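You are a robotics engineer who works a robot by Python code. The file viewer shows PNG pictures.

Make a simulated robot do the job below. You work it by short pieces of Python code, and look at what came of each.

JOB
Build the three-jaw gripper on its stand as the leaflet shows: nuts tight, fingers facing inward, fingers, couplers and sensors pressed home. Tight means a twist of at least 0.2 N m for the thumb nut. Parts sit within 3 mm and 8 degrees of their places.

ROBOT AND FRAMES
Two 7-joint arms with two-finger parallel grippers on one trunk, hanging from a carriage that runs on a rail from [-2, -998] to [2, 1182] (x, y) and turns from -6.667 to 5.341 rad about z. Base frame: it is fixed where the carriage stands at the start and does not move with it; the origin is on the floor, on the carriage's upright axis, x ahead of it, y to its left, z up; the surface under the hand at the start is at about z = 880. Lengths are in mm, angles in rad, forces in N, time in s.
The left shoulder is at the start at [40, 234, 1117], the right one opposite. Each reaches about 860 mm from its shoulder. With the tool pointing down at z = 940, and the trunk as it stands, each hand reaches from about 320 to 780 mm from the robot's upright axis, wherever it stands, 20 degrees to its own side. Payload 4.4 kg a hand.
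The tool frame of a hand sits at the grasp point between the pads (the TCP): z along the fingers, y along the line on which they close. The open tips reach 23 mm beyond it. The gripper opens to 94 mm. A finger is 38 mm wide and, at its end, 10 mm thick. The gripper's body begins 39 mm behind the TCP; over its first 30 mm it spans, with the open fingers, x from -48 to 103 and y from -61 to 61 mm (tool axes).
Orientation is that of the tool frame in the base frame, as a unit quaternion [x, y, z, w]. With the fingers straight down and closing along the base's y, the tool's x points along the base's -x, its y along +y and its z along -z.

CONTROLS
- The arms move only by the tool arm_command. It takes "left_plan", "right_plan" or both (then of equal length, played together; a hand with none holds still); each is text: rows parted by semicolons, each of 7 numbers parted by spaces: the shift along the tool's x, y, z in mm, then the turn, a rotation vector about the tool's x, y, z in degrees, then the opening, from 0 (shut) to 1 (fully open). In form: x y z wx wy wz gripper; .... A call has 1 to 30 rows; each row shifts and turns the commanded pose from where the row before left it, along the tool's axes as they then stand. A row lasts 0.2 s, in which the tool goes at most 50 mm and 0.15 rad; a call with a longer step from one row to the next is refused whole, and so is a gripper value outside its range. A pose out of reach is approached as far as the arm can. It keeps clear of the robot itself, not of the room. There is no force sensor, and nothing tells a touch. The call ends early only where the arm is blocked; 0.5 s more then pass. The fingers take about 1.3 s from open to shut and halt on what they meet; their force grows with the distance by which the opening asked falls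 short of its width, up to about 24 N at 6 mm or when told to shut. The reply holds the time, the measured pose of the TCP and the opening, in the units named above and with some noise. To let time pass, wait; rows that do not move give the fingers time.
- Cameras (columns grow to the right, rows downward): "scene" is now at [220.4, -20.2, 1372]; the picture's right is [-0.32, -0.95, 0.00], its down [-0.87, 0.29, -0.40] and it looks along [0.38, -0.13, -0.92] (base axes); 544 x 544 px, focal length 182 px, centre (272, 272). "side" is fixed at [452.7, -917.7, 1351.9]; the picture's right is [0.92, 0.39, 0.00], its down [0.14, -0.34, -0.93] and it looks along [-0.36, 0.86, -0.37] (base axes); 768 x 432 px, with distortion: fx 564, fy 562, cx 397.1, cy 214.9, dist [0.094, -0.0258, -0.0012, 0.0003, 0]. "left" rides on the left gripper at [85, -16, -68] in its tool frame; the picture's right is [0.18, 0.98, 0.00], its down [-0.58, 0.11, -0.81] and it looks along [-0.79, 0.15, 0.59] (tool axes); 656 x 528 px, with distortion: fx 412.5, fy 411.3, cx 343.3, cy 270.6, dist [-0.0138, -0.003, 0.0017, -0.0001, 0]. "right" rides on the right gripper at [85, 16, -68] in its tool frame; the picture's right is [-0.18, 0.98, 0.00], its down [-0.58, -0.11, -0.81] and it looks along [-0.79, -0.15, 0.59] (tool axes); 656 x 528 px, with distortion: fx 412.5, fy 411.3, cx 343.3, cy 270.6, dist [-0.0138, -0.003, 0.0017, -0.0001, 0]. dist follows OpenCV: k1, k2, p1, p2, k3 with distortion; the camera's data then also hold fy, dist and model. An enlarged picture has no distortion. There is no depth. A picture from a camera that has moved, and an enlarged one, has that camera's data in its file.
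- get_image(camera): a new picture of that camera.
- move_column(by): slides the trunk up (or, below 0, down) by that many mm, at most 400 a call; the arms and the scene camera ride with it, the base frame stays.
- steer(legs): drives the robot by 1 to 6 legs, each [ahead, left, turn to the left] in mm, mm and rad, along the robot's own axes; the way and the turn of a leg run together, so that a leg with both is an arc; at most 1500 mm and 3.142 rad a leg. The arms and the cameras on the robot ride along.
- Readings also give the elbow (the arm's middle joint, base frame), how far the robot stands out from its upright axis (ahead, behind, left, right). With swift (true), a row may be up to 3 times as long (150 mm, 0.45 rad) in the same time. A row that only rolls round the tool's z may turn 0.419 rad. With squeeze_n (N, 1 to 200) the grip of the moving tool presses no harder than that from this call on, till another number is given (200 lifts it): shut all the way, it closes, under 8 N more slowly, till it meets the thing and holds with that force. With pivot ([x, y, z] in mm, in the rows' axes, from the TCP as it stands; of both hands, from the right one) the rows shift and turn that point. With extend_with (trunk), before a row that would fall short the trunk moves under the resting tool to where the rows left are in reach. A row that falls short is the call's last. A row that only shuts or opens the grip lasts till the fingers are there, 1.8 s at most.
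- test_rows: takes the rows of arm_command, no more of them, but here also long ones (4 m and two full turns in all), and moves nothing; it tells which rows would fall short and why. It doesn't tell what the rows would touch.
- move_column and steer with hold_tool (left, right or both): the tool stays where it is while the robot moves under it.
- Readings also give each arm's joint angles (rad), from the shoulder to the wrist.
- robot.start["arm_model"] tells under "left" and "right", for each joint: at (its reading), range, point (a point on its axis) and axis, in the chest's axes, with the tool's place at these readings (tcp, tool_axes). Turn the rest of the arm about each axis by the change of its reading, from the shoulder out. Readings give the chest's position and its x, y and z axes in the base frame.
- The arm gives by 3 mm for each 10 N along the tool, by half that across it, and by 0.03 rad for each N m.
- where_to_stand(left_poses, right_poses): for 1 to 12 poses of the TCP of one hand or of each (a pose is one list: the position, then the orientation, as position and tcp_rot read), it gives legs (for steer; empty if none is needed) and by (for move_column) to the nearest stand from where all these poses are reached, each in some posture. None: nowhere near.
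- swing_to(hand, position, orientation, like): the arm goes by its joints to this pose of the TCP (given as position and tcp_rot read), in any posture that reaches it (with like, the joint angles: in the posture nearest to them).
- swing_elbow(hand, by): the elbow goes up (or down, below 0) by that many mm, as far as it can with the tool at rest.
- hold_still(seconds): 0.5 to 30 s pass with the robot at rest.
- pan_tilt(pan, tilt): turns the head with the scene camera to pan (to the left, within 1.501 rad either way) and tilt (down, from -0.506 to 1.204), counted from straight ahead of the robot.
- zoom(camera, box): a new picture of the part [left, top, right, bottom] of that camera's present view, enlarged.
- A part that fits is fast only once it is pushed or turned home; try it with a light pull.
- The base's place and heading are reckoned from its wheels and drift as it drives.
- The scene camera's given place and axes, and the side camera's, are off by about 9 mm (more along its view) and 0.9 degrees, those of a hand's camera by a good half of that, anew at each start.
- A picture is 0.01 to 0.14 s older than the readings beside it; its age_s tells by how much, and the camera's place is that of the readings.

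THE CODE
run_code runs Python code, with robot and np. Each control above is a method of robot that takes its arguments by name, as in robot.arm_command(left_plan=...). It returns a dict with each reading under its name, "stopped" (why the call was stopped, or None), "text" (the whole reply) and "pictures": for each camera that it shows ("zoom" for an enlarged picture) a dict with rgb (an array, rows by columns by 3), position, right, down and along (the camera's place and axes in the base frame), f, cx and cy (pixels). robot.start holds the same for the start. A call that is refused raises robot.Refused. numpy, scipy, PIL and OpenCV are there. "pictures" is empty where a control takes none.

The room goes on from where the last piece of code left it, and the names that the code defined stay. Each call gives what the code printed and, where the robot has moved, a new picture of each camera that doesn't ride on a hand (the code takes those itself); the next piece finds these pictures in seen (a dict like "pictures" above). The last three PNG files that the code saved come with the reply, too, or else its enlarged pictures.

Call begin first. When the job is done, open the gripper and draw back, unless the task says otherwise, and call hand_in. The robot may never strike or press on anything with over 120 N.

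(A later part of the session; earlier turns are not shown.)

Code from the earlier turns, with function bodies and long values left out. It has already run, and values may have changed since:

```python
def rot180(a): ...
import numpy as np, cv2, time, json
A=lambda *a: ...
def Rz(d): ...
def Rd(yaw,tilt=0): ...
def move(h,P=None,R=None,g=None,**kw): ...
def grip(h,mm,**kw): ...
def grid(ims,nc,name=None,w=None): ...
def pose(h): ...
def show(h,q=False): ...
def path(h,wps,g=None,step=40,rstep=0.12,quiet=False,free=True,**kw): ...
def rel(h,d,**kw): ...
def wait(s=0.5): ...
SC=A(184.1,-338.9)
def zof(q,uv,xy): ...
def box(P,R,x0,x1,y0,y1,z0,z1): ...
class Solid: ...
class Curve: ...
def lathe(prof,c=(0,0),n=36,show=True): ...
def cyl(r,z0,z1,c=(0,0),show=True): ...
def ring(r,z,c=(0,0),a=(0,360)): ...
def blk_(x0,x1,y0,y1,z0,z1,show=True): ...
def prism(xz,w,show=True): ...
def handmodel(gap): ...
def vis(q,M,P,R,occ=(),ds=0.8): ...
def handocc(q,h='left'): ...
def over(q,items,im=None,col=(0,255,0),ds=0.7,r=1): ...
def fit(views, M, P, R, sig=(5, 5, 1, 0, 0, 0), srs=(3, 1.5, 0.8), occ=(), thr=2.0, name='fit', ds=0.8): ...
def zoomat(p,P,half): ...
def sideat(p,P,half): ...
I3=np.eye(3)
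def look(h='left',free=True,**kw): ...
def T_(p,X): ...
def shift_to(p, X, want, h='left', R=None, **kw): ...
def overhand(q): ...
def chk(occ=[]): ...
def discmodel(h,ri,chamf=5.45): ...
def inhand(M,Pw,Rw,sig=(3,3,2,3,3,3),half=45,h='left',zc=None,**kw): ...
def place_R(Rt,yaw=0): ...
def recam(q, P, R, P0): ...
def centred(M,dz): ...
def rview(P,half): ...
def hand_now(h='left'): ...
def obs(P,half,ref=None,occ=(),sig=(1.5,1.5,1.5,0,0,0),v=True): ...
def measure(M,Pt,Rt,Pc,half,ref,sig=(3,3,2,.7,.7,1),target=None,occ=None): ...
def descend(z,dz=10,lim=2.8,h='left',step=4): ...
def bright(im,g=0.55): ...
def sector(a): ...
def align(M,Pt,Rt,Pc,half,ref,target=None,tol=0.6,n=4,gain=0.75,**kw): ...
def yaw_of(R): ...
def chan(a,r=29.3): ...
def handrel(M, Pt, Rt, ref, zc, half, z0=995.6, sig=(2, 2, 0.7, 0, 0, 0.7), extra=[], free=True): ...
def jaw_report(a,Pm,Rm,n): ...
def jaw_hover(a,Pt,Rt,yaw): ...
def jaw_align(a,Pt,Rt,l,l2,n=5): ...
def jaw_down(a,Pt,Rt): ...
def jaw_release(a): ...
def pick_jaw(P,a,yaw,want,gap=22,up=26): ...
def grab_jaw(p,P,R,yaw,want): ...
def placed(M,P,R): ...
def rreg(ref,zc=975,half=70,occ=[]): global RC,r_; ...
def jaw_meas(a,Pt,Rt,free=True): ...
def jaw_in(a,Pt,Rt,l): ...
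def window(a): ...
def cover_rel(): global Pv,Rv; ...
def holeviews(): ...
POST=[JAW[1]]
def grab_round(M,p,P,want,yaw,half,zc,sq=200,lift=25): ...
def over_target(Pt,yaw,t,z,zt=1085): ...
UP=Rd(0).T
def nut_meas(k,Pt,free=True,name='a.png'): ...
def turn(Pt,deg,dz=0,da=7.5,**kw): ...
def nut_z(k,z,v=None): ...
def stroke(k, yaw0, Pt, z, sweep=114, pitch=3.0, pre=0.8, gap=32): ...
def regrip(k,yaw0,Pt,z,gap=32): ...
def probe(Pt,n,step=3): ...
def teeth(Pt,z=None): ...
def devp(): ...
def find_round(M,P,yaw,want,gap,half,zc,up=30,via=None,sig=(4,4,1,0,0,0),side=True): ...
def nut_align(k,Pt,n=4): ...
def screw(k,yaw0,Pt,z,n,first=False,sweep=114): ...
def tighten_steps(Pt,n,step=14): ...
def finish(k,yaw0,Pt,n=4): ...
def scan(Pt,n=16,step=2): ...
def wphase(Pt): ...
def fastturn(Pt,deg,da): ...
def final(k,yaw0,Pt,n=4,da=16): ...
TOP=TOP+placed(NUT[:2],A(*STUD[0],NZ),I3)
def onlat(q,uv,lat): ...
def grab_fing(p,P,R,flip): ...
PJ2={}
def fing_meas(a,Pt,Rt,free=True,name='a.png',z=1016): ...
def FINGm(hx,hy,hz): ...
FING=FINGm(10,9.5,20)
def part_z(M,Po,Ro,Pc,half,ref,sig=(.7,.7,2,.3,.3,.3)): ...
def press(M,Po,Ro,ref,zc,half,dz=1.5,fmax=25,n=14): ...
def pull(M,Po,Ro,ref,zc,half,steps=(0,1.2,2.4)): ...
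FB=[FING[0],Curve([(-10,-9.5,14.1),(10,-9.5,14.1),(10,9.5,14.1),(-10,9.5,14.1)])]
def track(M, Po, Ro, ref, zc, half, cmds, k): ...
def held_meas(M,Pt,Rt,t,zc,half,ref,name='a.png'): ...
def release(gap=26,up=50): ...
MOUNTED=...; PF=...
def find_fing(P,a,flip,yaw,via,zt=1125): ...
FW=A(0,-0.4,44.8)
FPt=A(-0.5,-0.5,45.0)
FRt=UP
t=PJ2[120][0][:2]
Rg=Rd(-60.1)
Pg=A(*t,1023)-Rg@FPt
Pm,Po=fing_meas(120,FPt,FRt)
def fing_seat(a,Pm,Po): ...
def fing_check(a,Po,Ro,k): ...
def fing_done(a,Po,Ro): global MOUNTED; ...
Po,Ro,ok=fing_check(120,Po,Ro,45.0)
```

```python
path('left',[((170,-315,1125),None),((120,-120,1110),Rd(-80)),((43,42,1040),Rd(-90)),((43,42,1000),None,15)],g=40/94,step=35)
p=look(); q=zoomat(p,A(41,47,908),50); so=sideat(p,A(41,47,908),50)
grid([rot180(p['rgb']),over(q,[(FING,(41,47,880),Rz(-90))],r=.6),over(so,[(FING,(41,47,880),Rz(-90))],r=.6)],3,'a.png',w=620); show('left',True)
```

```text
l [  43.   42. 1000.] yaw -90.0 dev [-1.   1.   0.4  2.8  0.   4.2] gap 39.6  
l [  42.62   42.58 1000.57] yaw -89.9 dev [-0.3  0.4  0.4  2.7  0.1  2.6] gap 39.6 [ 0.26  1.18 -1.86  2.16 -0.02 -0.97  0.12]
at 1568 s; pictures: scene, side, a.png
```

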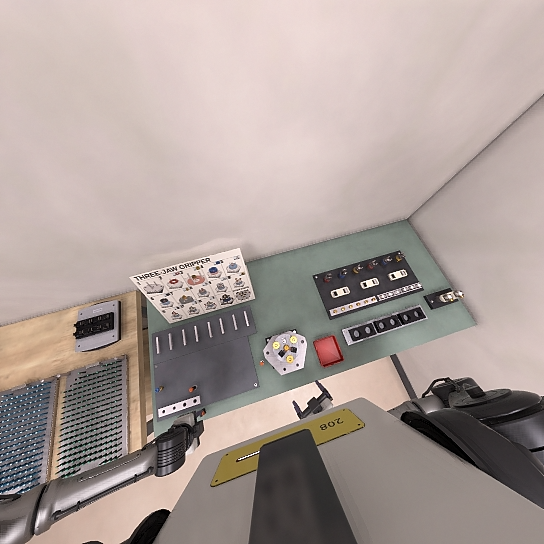

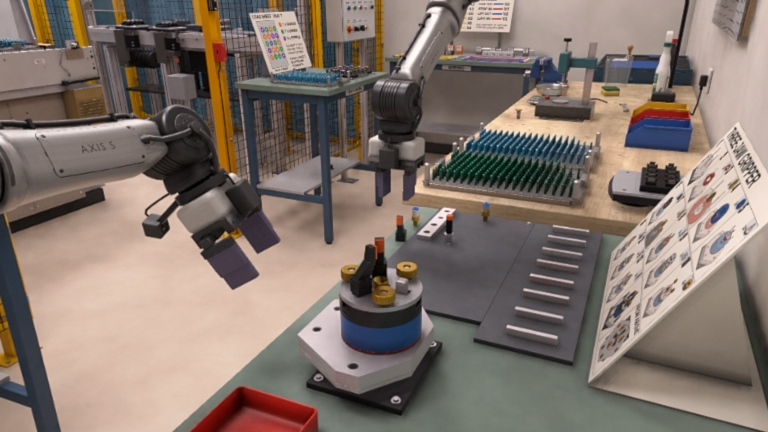

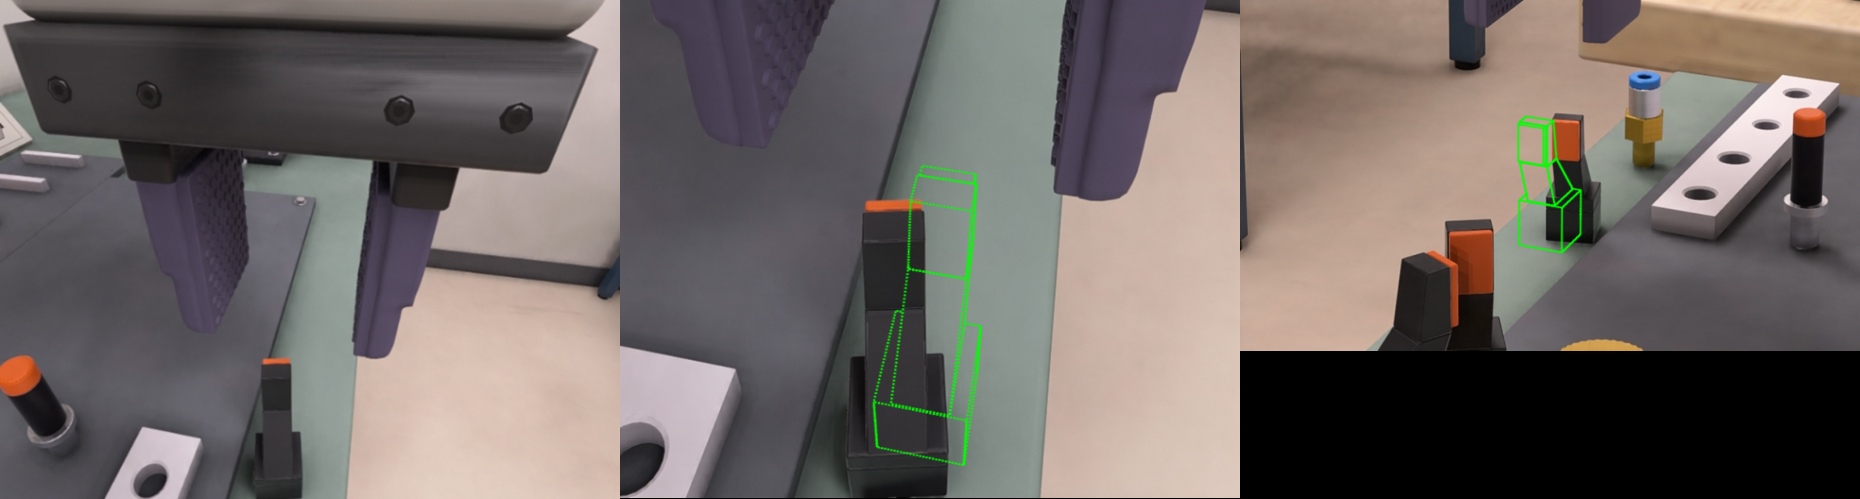

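```python
Pf,Rf=fit([q],FING,(47,59,880),Rz(-80),sig=(5,5,1,0,0,8),srs=(4,3,2,1,.6))
ims=[bright(over(q,[(FING,Pf,Rf)],r=.6),.7),over(so,[(FING,Pf,Rf)],r=.6)]
a=yaw_of(Rf); assert abs(a+80)<8 and np.linalg.norm(Pf[:2]-(47,59))<6
Rg=Rd(a); move('left',Pf+A(0,0,48)-Rg@FW,Rg,step=12); p=look(); q=zoomat(p,Pf+A(0,0,28),40); so=sideat(p,Pf+A(0,0,28),40)
Pf,Rf=fit([q],FING,Pf,Rf,sig=(3,3,1.2,0,0,3),srs=(3,2,1,.6)); print(T_(p,Pf))
fit([q,so],FING,Pf,Rf,sig=(3,3,2,0,0,2),srs=(2,1,.6))
grid(ims+[bright(over(q,[(FING,Pf,Rf)],r=.6),.7),over(so,[(FING,Pf,Rf)],r=.6)],2,'a.png',w=700)
```

```text
fit [ 45.92  56.17 880.12] rot [  0.     0.   -77.71] n 360 med 0.16
l [ 46.31  56.26 972.92] yaw -77.7 dev [-0.4 -0.6 -0.3  1.6 -1.3  0.8] gap 39.6  
fit [ 45.95  55.5  880.19] rot [  0.     0.   -77.74] n 482 med 0.17
[-0.47  0.35 92.93]
fit [ 46.01  55.39 880.04] rot [  0.     0.   -77.65] n 735 med 0.17
at 1570 s; pictures: scene, side, a.png
```

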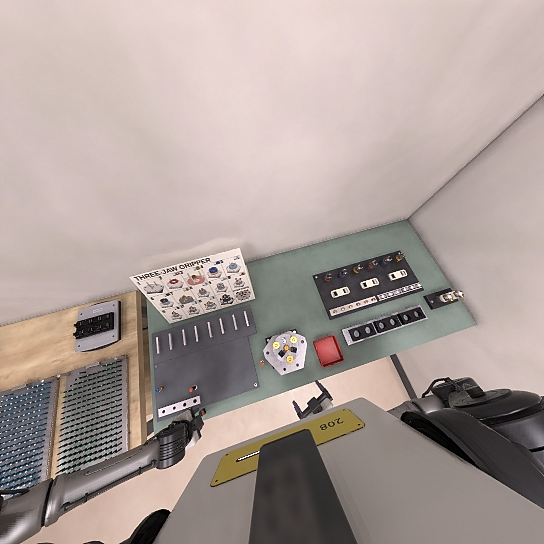

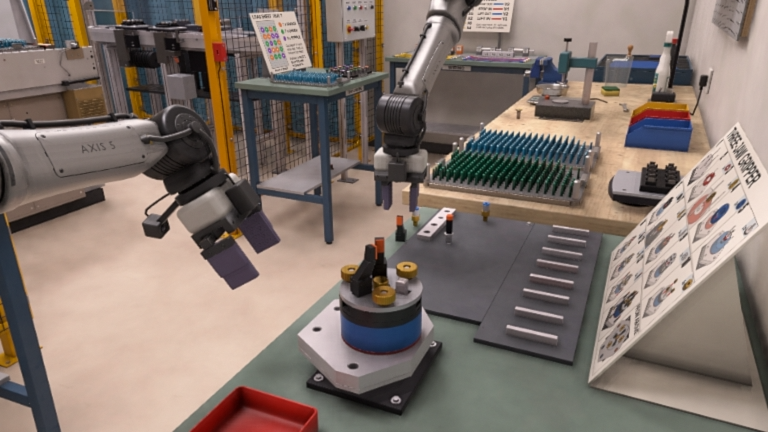

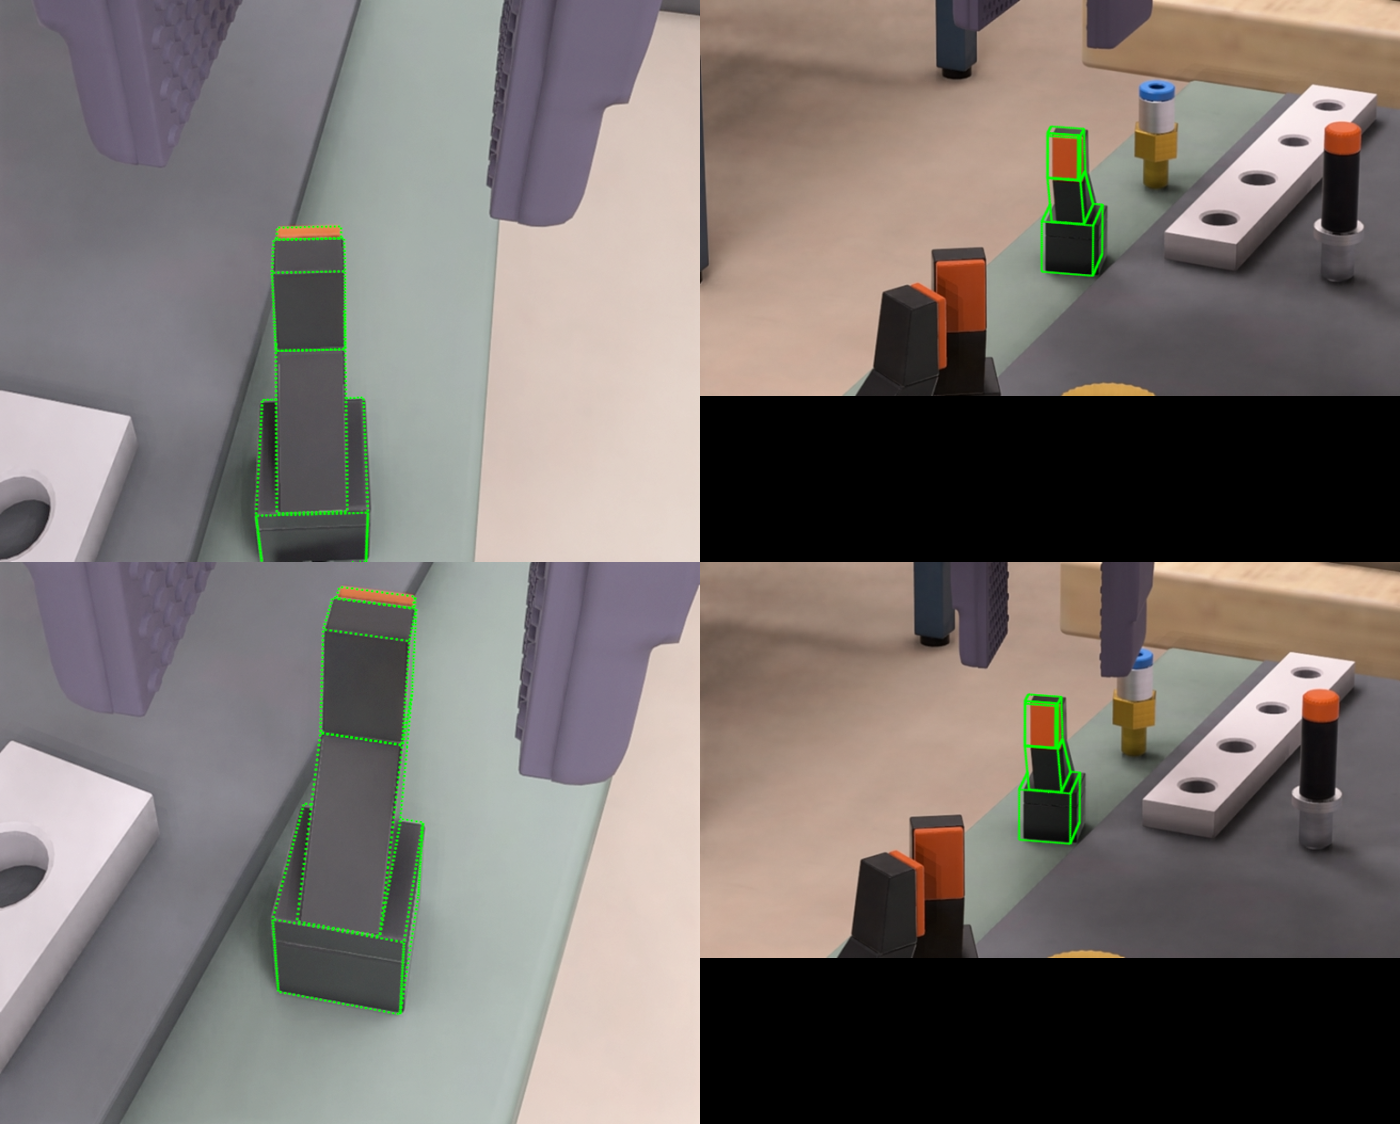

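```python
grip('left',28); wait(0.5)
Pt0,FPt,FRt=grab_fing(p,A(46,55.45,880.1),Rz(-77.7),0)
```

```text
gap 27.5
l [ 46.54  55.6  926.86] yaw -77.7 dev [-0.  -0.3 -0.6  2.8  0.3 -2.1] gap 27.5  
fit [ 45.74  55.15 880.08] rot [  0.     0.   -77.62] n 826 med 0.17
in tool [-0.57 -1.38 46.6 ]
l [ 46.05  55.07 924.92] yaw -77.7 dev [ 0.4  0.7 -1.   0.5 -1.5 -1.8] gap 27.5  
fit [ 46.38  55.88 879.98] rot [  0.     0.   -77.57] n 822 med 0.19
in tool [ 0.34 -0.03 44.3 ]
gap 11.4
l [ 46.43  55.38 949.41] yaw -77.7 dev [ 0.4 -1.4 -0.   0.1 -2.2 -1.4] gap 11.4  
fit [ 45.45  54.25 905.45] rot [ -0.27  -0.26 -77.47] n 181 med 0.17
in tool [-0.07 -0.45 44.33]
rot in tool [ 0.1  -0.43 -0.35]
at 1578 s; pictures: scene, side, a.png
```

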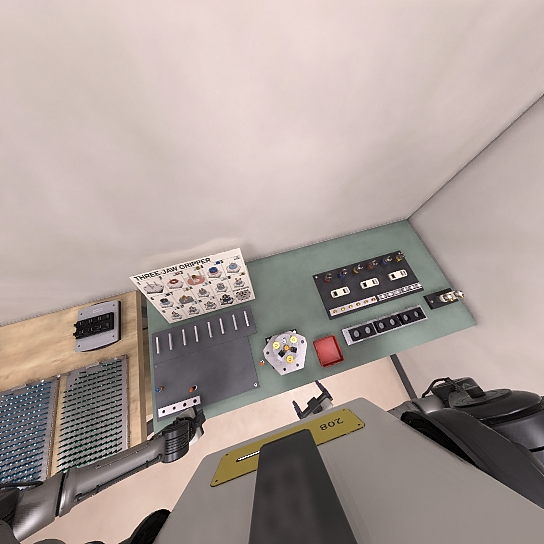

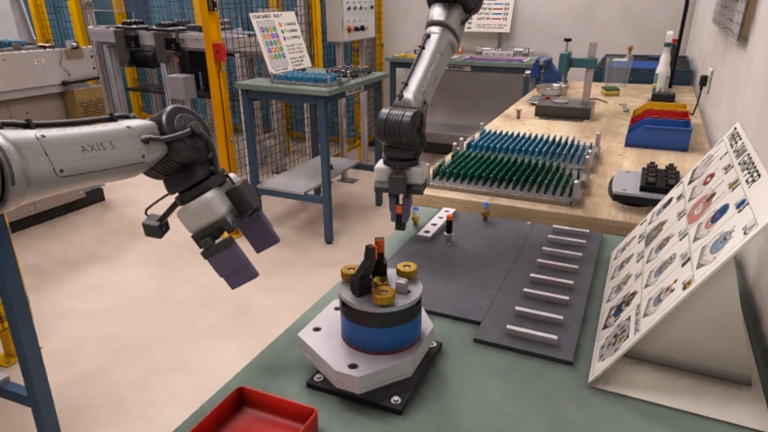

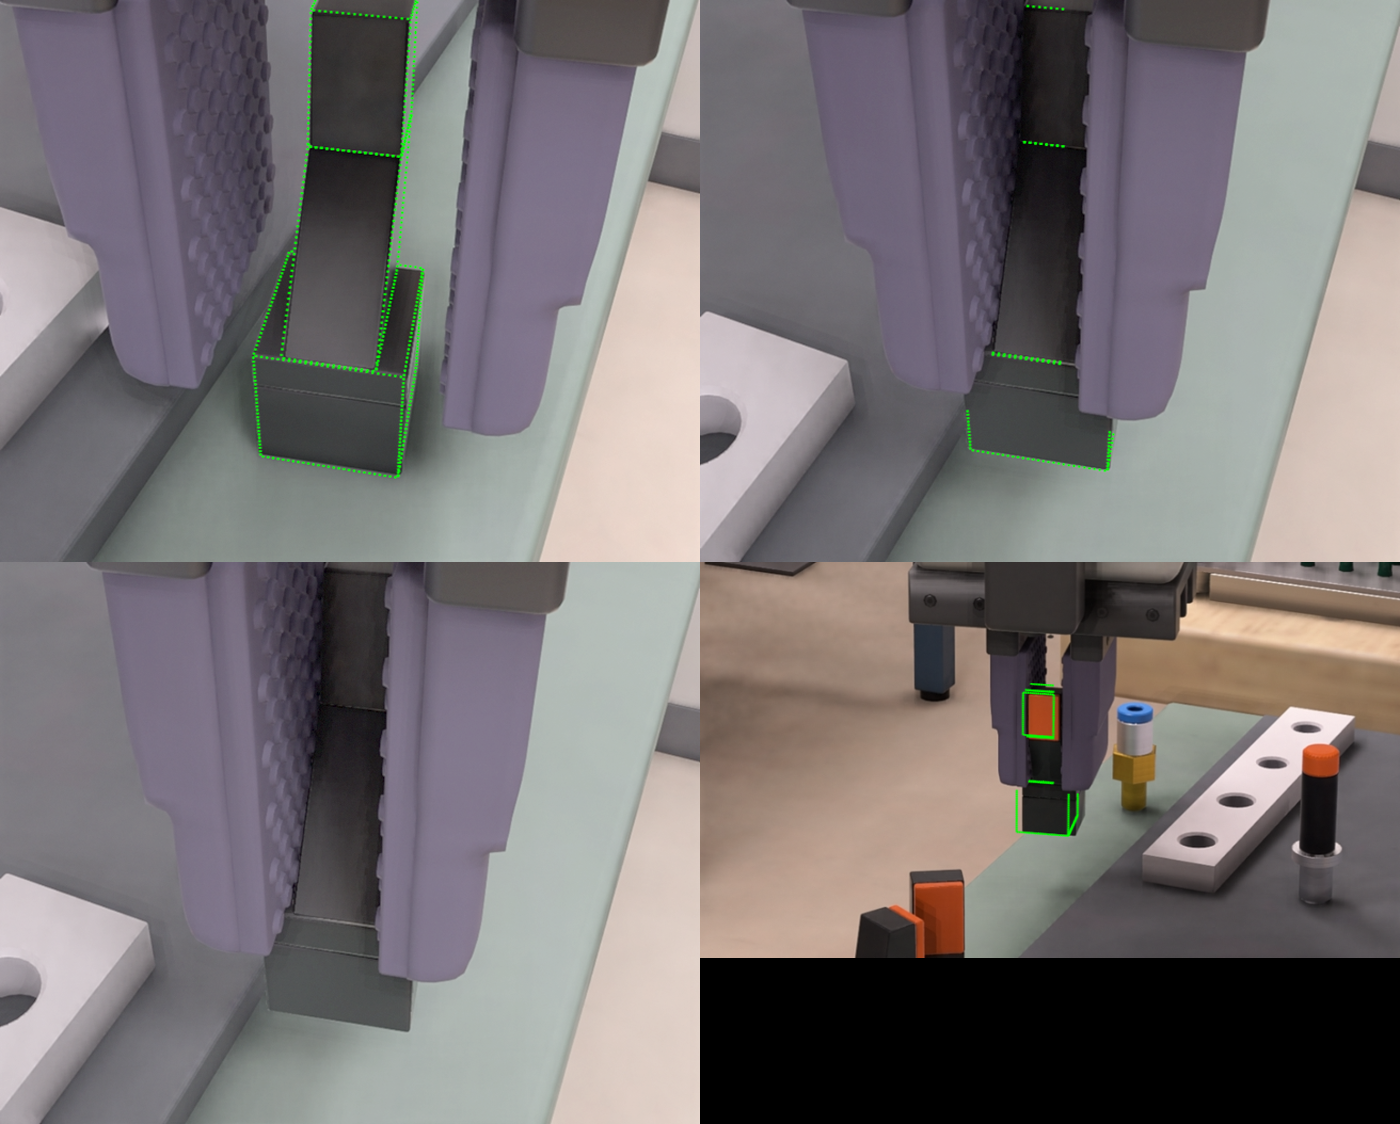

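```python
FPt=A(0,-0.45,44.3); FRt=UP
t=PJ2[0][0][:2]
Rg=Rd(-180.2); Pg=A(*t,1023)-Rg@FPt
path('left',[((46,55,1040),None),((150,-110,1100),Rd(-125)),((215,-240,1125),Rg),((Pg[0],Pg[1],1125),None)],step=35,quiet=True); look(); show('left',True)
move('left',Pg,Rg,step=10); look()
Pm,Po=fing_meas(0,FPt,FRt)
```

```text
l [ 213.53 -338.45 1125.27] yaw 179.9 dev [ 0.9  0.2  0.2 -2.6  2.7  4.1] gap 11.4 [ 0.9   0.12 -1.84  2.03  0.83 -1.58 -1.14] 
l [ 212.19 -338.7  1067.3 ] yaw 179.8 dev [-0.7  1.3  0.2  2.   2.   7.5] gap 11.4  
offset [-0.69  0.67] z 1023.4 rot [  -0.12    0.36 -179.88] by readings [-0.59  1.37] 1023.3
hand offset [-0.68  0.5 ] z 1023.5 yaw err 0.5 0.4
at 1586 s; pictures: scene, side, a.png
```

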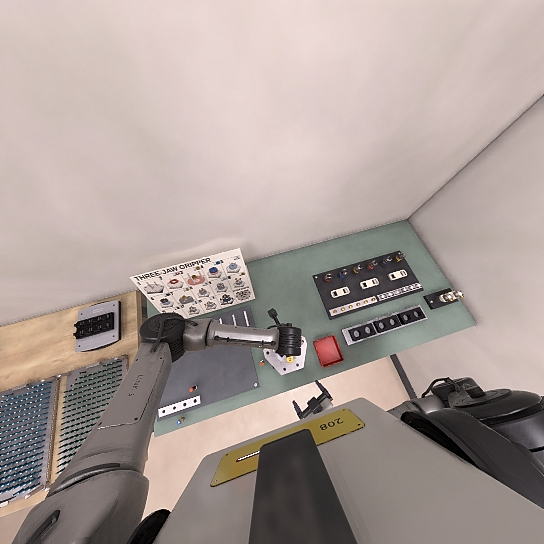

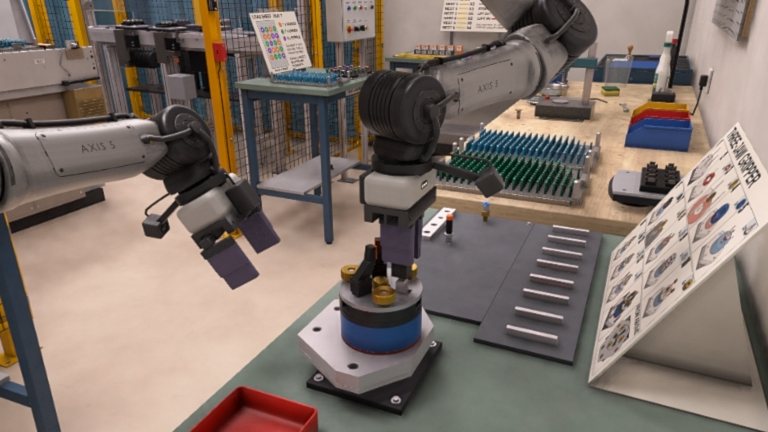

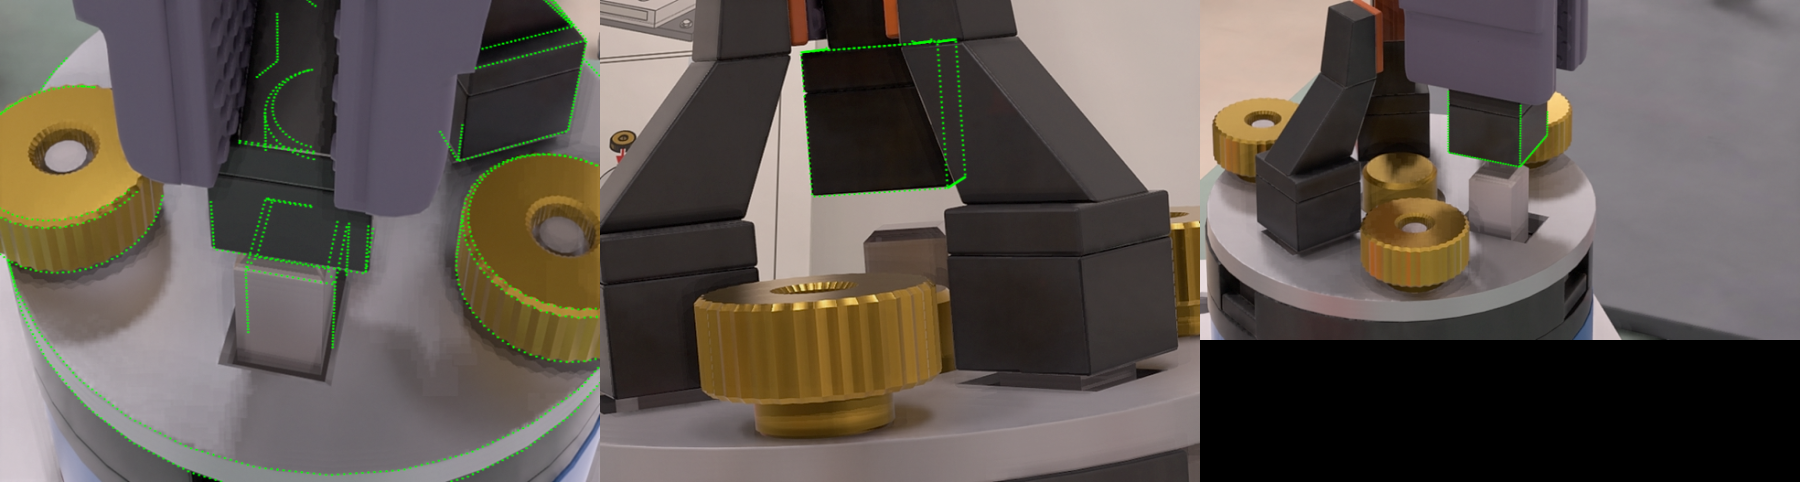

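```python
ref=TOP[:3]+TOP[4:]+MOUNTED
Pm,Rm,qc,q=handrel(FING,FPt,FRt,ref,(*t,1016),32,z0=1005); qc.pop('hand')
O2=obs((*t,1016),22,ref,[(FING,Pm,Rm)])
occ=[(ref,A(*SC,0),I3),(FING,Pm,Rm)]
g=PJ2[0][0]+A(0,-1.6,0.4)
fit(O2,POST,g,PJ2[0][1],sig=(1.5,1.5,.5,0,0,1.5),srs=(1.5,1,.6),occ=occ)
fit([qc],POST,g,PJ2[0][1],sig=(1.5,1.5,.3,0,0,1.5),srs=(1.5,1,.6),occ=occ)
Pp,Rp=fit([qc]+O2,POST,g,PJ2[0][1],sig=(1.5,1.5,.5,0,0,1.5),srs=(1.5,1,.6),occ=occ)
grid([bright(over(o,[(POST,Pp,Rp)],r=.5),.8) for o in [qc]+O2],3,'a.png',w=620)
```

```text
reg right [ 0.03 -0.12  0.02]
reg side [0.18 0.26 0.42]
fit [ 212.73 -339.77  982.18] rot [  0.     0.   179.74] n 157 med 0.07
fit [ 211.72 -339.95  982.14] rot [  -0.     -0.   -179.96] n 49 med 0.11
fit [ 212.73 -339.74  982.16] rot [  0.     0.   179.79] n 209 med 0.07
at 1587 s; pictures: scene, side, a.png
```

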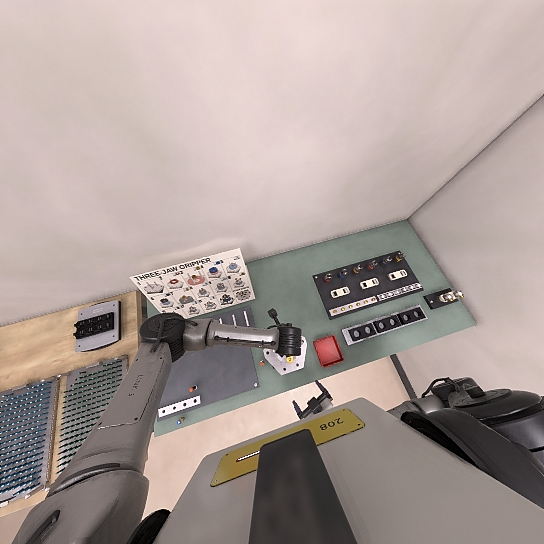

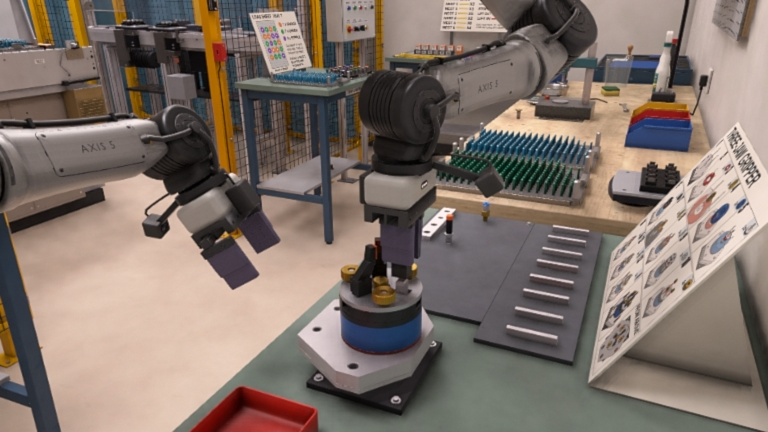

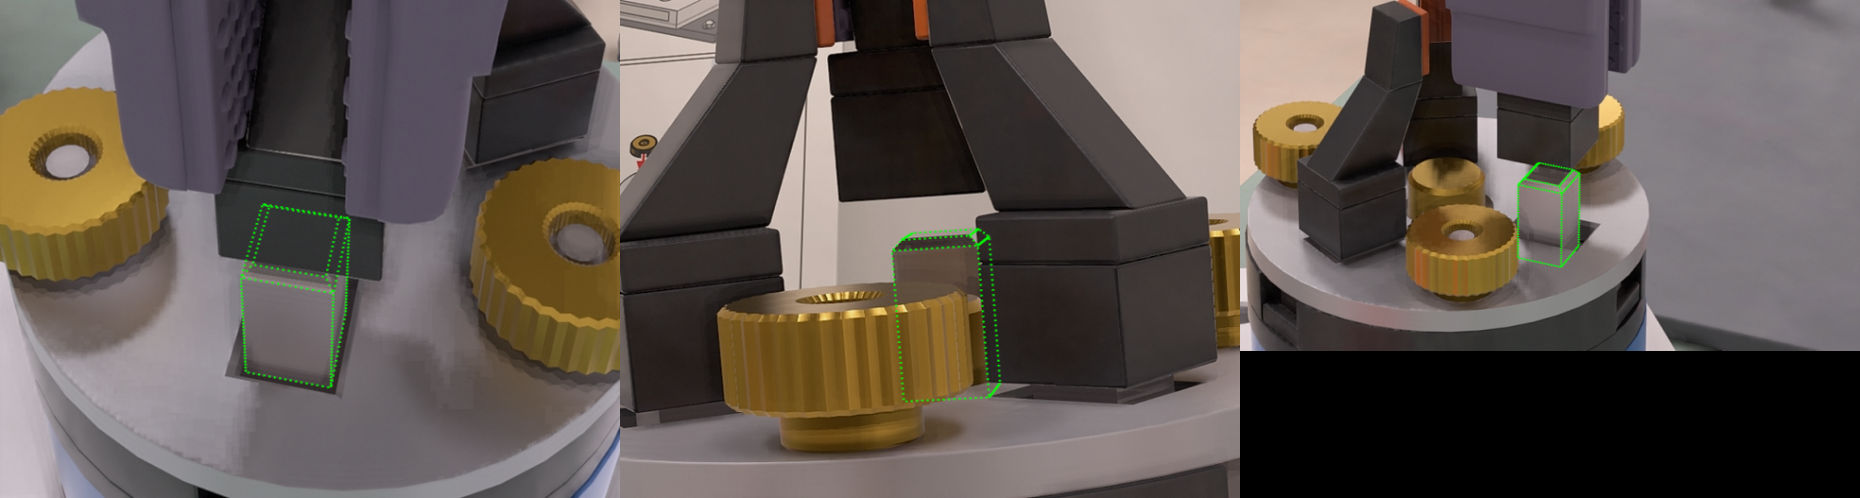

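```python
PJ2[0]=(Pp,Rp); TOP[3]=placed(POST,Pp,Rp)[0]; t=Pp[:2]
Pm,Po=fing_meas(0,FPt,FRt,name='b.png')
Po,Ro=fing_seat(0,Pm,Po)
```

```text
offset [-1.27  2.2 ] z 1023.4 rot [  -0.11    0.38 -179.86] by readings [-1.13  2.87] 1023.3
hand offset [-1.23  2.01] z 1023.5 yaw err 0.5 0.3
offset [0.35 0.66] z 1022.3 rot [  -0.1     0.35 -179.89] by readings [0.57 0.57] 1022.8
hand offset [0.37 0.46] z 1022.4 yaw err 0.5 0.3
down at 1052.3 [ 1.   0.3 -0.7  1.8  1.9  2.4]
cmd 1050.8 tcp 1051.7 part [ 213.5  -339.09 1006.3 ] give -0.2 by readings 0.9 [ 0.1  0.7  0.4  2.  -0.2]
cmd 1049.3 tcp 1049.2 part [ 213.56 -338.94 1004.66] give -0.3 by readings -0.1 [0.2 0.  1.2 0.3 1.4]
cmd 1048.3 tcp 1048.6 part [ 213.52 -338.92 1003.46] give -0.5 by readings 0.3 [-0.2  0.1  1.7  1.   1.7]
cmd 1047.3 tcp 1048.5 part [ 213.34 -339.15 1003.4 ] give 0.4 by readings 1.2 [-0.4 -0.1  1.2  0.8  0.9]
cmd 1046.3 tcp 1048.5 part [ 213.33 -339.23 1003.38] give 1.4 by readings 2.2 [-0.4 -0.2  1.8  0.7  1. ]
cmd 1044.8 tcp 1048.5 part [ 213.31 -339.29 1003.38] give 2.9 by readings 3.7 [-0.4 -0.3  2.1  0.8  1. ]
cmd 1043.3 tcp 1048.1 part [ 213.31 -339.37 1003.32] give 4.3 by readings 4.8 [0.5 0.5 1.8 0.3 0.3]
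cmd 1041.8 tcp 1048.1 part [ 213.29 -339.5  1003.31] give 5.8 by readings 6.3 [0.5 0.4 1.8 1.5 0.2]
at 1600 s; pictures: scene, side, b.png, a.png
```

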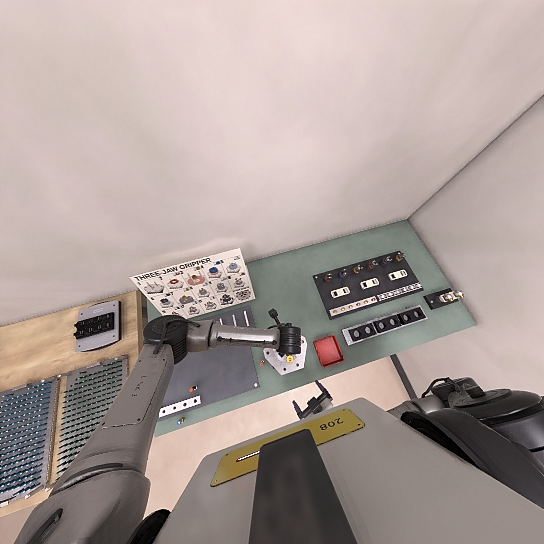

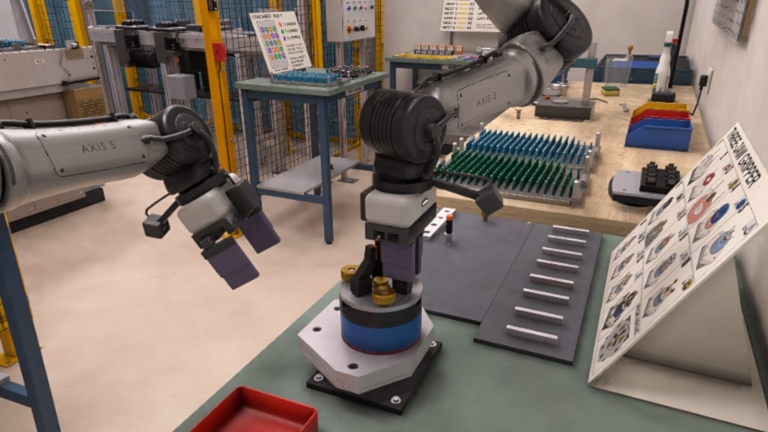

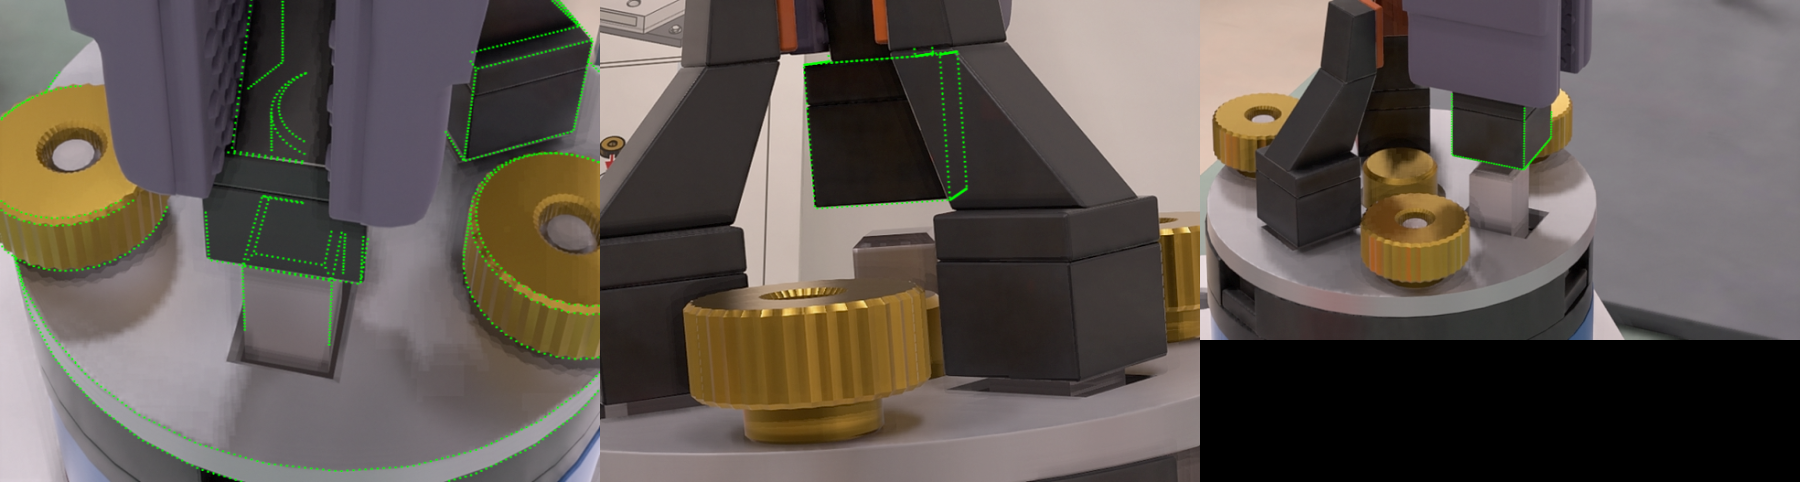

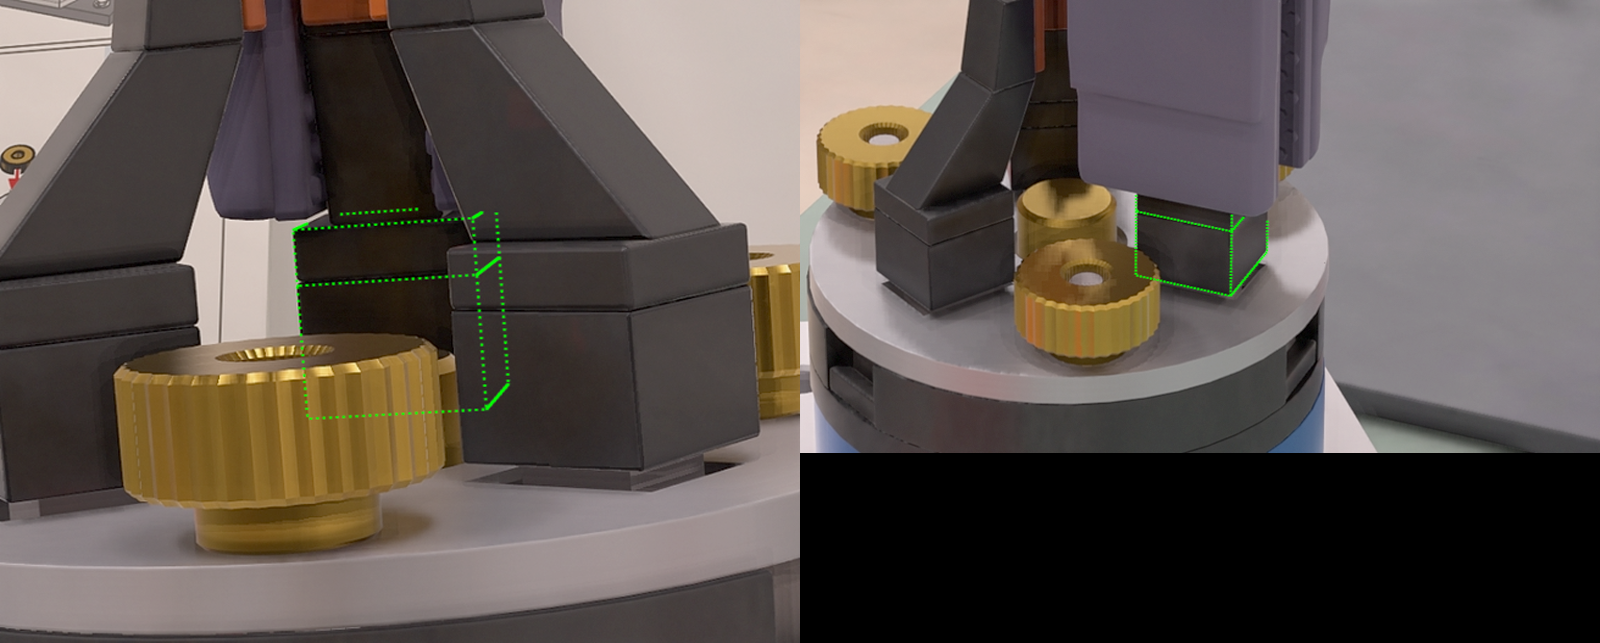

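```python
k=44.9; ref=TOP+MOUNTED; zh=1003.45+k
Po,Ro=track(FB,Po,Ro,ref,1012,22,[zh-7.5],k); z1=Po[2]
Po,Ro=track(FB,Po,Ro,ref,1012,22,[zh-0.5,zh+1.0,zh+1.9],k); z2=Po[2]
Po,Ro=track(FB,Po,Ro,ref,1012,22,[zh-2,zh-6],k); z3=Po[2]
Po,Ro=track(FB,Po,Ro,ref,1012,22,[zh-0.7],k)
```

```text
cmd 1040.9 tcp 1048.1 part [ 213.3  -339.66 1003.31] give 7.4 by readings 7.3 [-0.4 -0.6  3.2  4.7 -0.1]
cmd 1047.9 tcp 1048.1 part [ 213.21 -339.72 1003.44] give 0.5 by readings 0.2 [-0.4 -0.1  2.   1.3  1.5]
cmd 1049.4 tcp 1047.7 part [ 213.28 -339.14 1003.81] give -0.6 by readings -1.7 [-0.1  0.1 -0.7  1.7  0.1]
cmd 1050.3 tcp 1050.9 part [ 213.24 -338.97 1006.28] give 0.9 by readings 0.7 [ 0.4  0.2  1.3 -0.6  0.7]
cmd 1046.4 tcp 1047.4 part [ 213.45 -339.05 1003.04] give 1.6 by readings 1.0 [1.  0.7 1.6 0.5 1.8]
cmd 1042.4 tcp 1047.2 part [ 213.5  -339.34 1002.83] give 5.4 by readings 4.8 [1.1 0.3 2.1 1.1 0.6]
cmd 1047.7 tcp 1047.8 part [ 213.82 -338.88 1003.31] give 0.6 by readings 0.2 [0.7 0.4 1.  2.  0.7]
at 1608 s; pictures: scene, side, a.png
```

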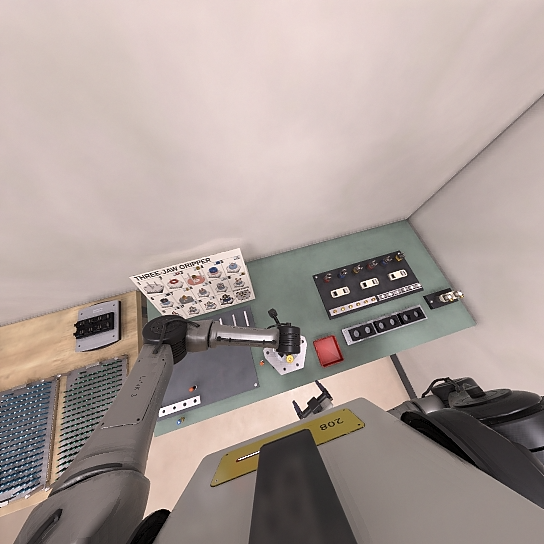

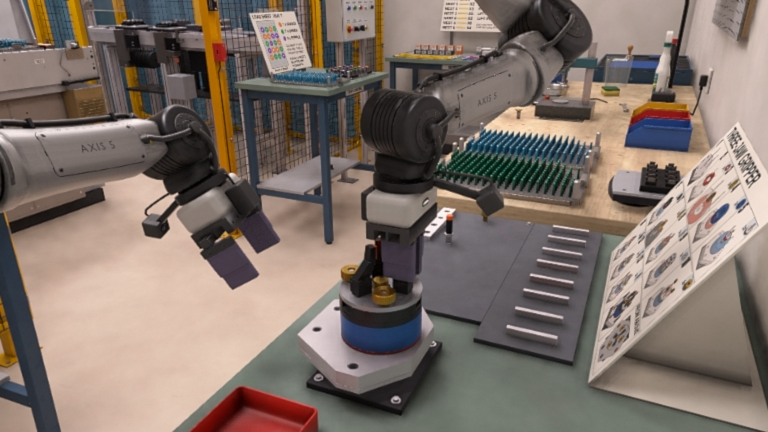

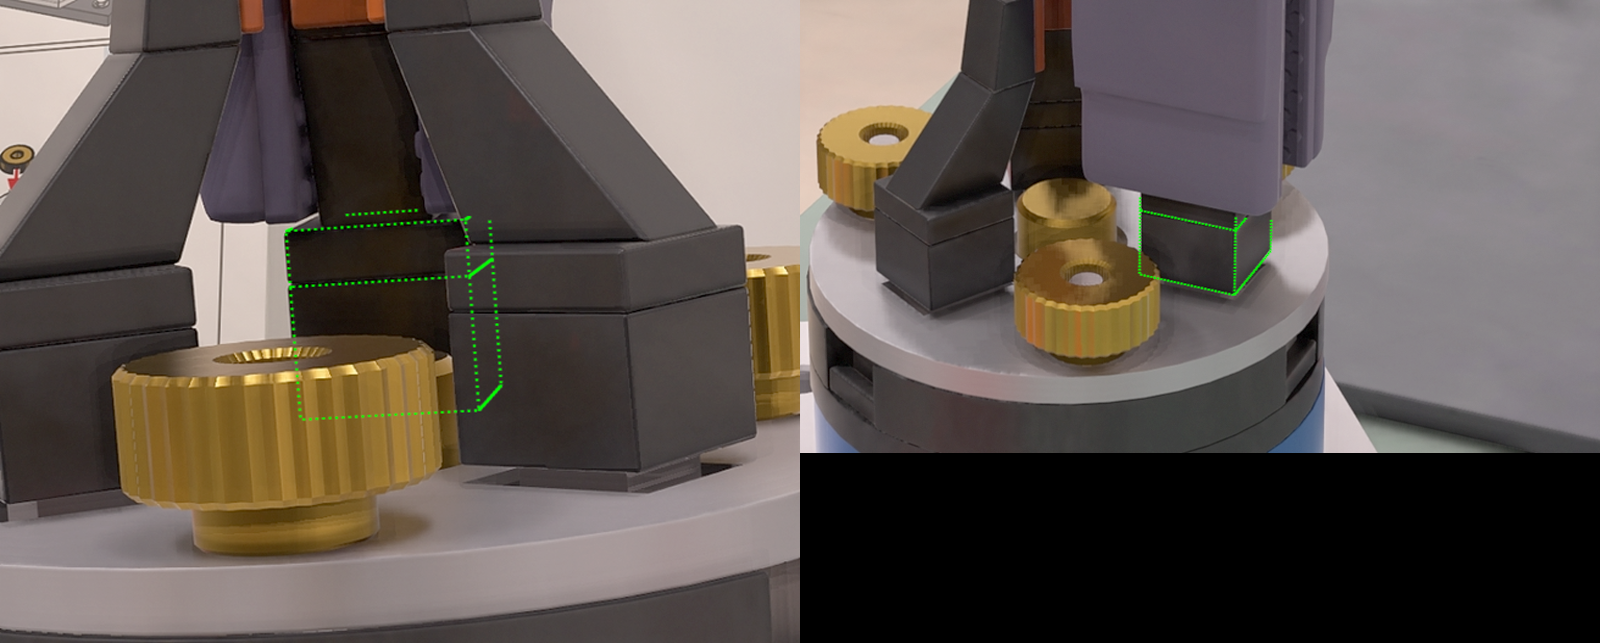

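```python
move('left',pose('left')[0]+A(0,0,19),Rd(-180.4),step=3); look()
FPt=A(0,-0.45,44.3)
ref=TOP[:3]+TOP[4:]+MOUNTED
Pm,Rm,qc,q=handrel(FING,FPt,FRt,ref,(*t,1016),32,z0=1005); qc.pop('hand')
O2=obs((*t,1016),22,ref,[(FING,Pm,Rm)]); occ=[(ref,A(*SC,0),I3),(FING,Pm,Rm)]
Pp,Rp=fit([qc]+O2,POST,*PJ2[0],sig=(1.5,1.5,.5,0,0,1.5),srs=(1.5,1,.6),occ=occ)
grid([bright(over(o,[(POST,Pp,Rp)],r=.5),.8) for o in [qc]+O2],3,'c.png',w=620)
PJ2[0]=(Pp,Rp); TOP[3]=placed(POST,Pp,Rp)[0]; t=Pp[:2]
Pm,Po=fing_meas(0,FPt,FRt,name='b.png')
Po,Ro=fing_seat(0,Pm,Po)
```

```text
l [ 212.87 -340.34 1066.65] yaw 179.6 dev [ 0.5  1.7  0.3  2.  -0.   1. ] gap 11.4  
reg right [ 0.03 -0.14 -0.01]
reg side [0.21 0.24 0.36]
fit [ 213.44 -339.18  982.21] rot [  0.     0.   179.54] n 167 med 0.10
offset [0.22 0.26] z 1021.8 rot [  0.2   -0.21 179.67] by readings [-0.02  1.12] 1022.6
hand offset [0.43 0.02] z 1022.4 yaw err 0.1 0.1
down at 1052.3 [-0.5  1.  -0.3  0.6 -0.1  1.3]
cmd 1050.8 tcp 1050.1 part [ 213.14 -339.33 1005.78] give -0.7 by readings -0.7 [ 0.2 -0.6  2.1 -0.1  0.3]
cmd 1049.3 tcp 1048.5 part [ 213.2  -339.36 1004.19] give -0.8 by readings -0.8 [-0.9 -0.8  1.4  0.3  2.2]
cmd 1048.3 tcp 1047.9 part [ 213.57 -339.5  1003.15] give -0.8 by readings -0.4 [ 0.3 -1.2  3.2  2.5  0.4]
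cmd 1047.3 tcp 1048.2 part [ 213.33 -339.4  1003.41] give 0.4 by readings 0.9 [-0.1 -0.9  3.5  2.7  0.3]
cmd 1046.3 tcp 1048.2 part [ 213.25 -339.37 1003.38] give 1.4 by readings 1.9 [-0.1 -1.   3.1  1.5  0.3]
cmd 1044.8 tcp 1047.9 part [ 213.27 -339.37 1003.32] give 2.8 by readings 3.1 [ 0.1 -0.8 -3.2  3.  -1.4]
cmd 1043.3 tcp 1047.9 part [ 213.26 -339.45 1003.28] give 4.3 by readings 4.6 [ 0.1 -0.9 -3.3  3.  -1.4]
cmd 1041.8 tcp 1047.8 part [ 213.26 -339.61 1003.27] give 5.8 by readings 6.0 [ 0.1 -1.1 -3.3  3.2 -2.3]
at 1623 s; pictures: scene, side, c.png, b.png, a.png
```

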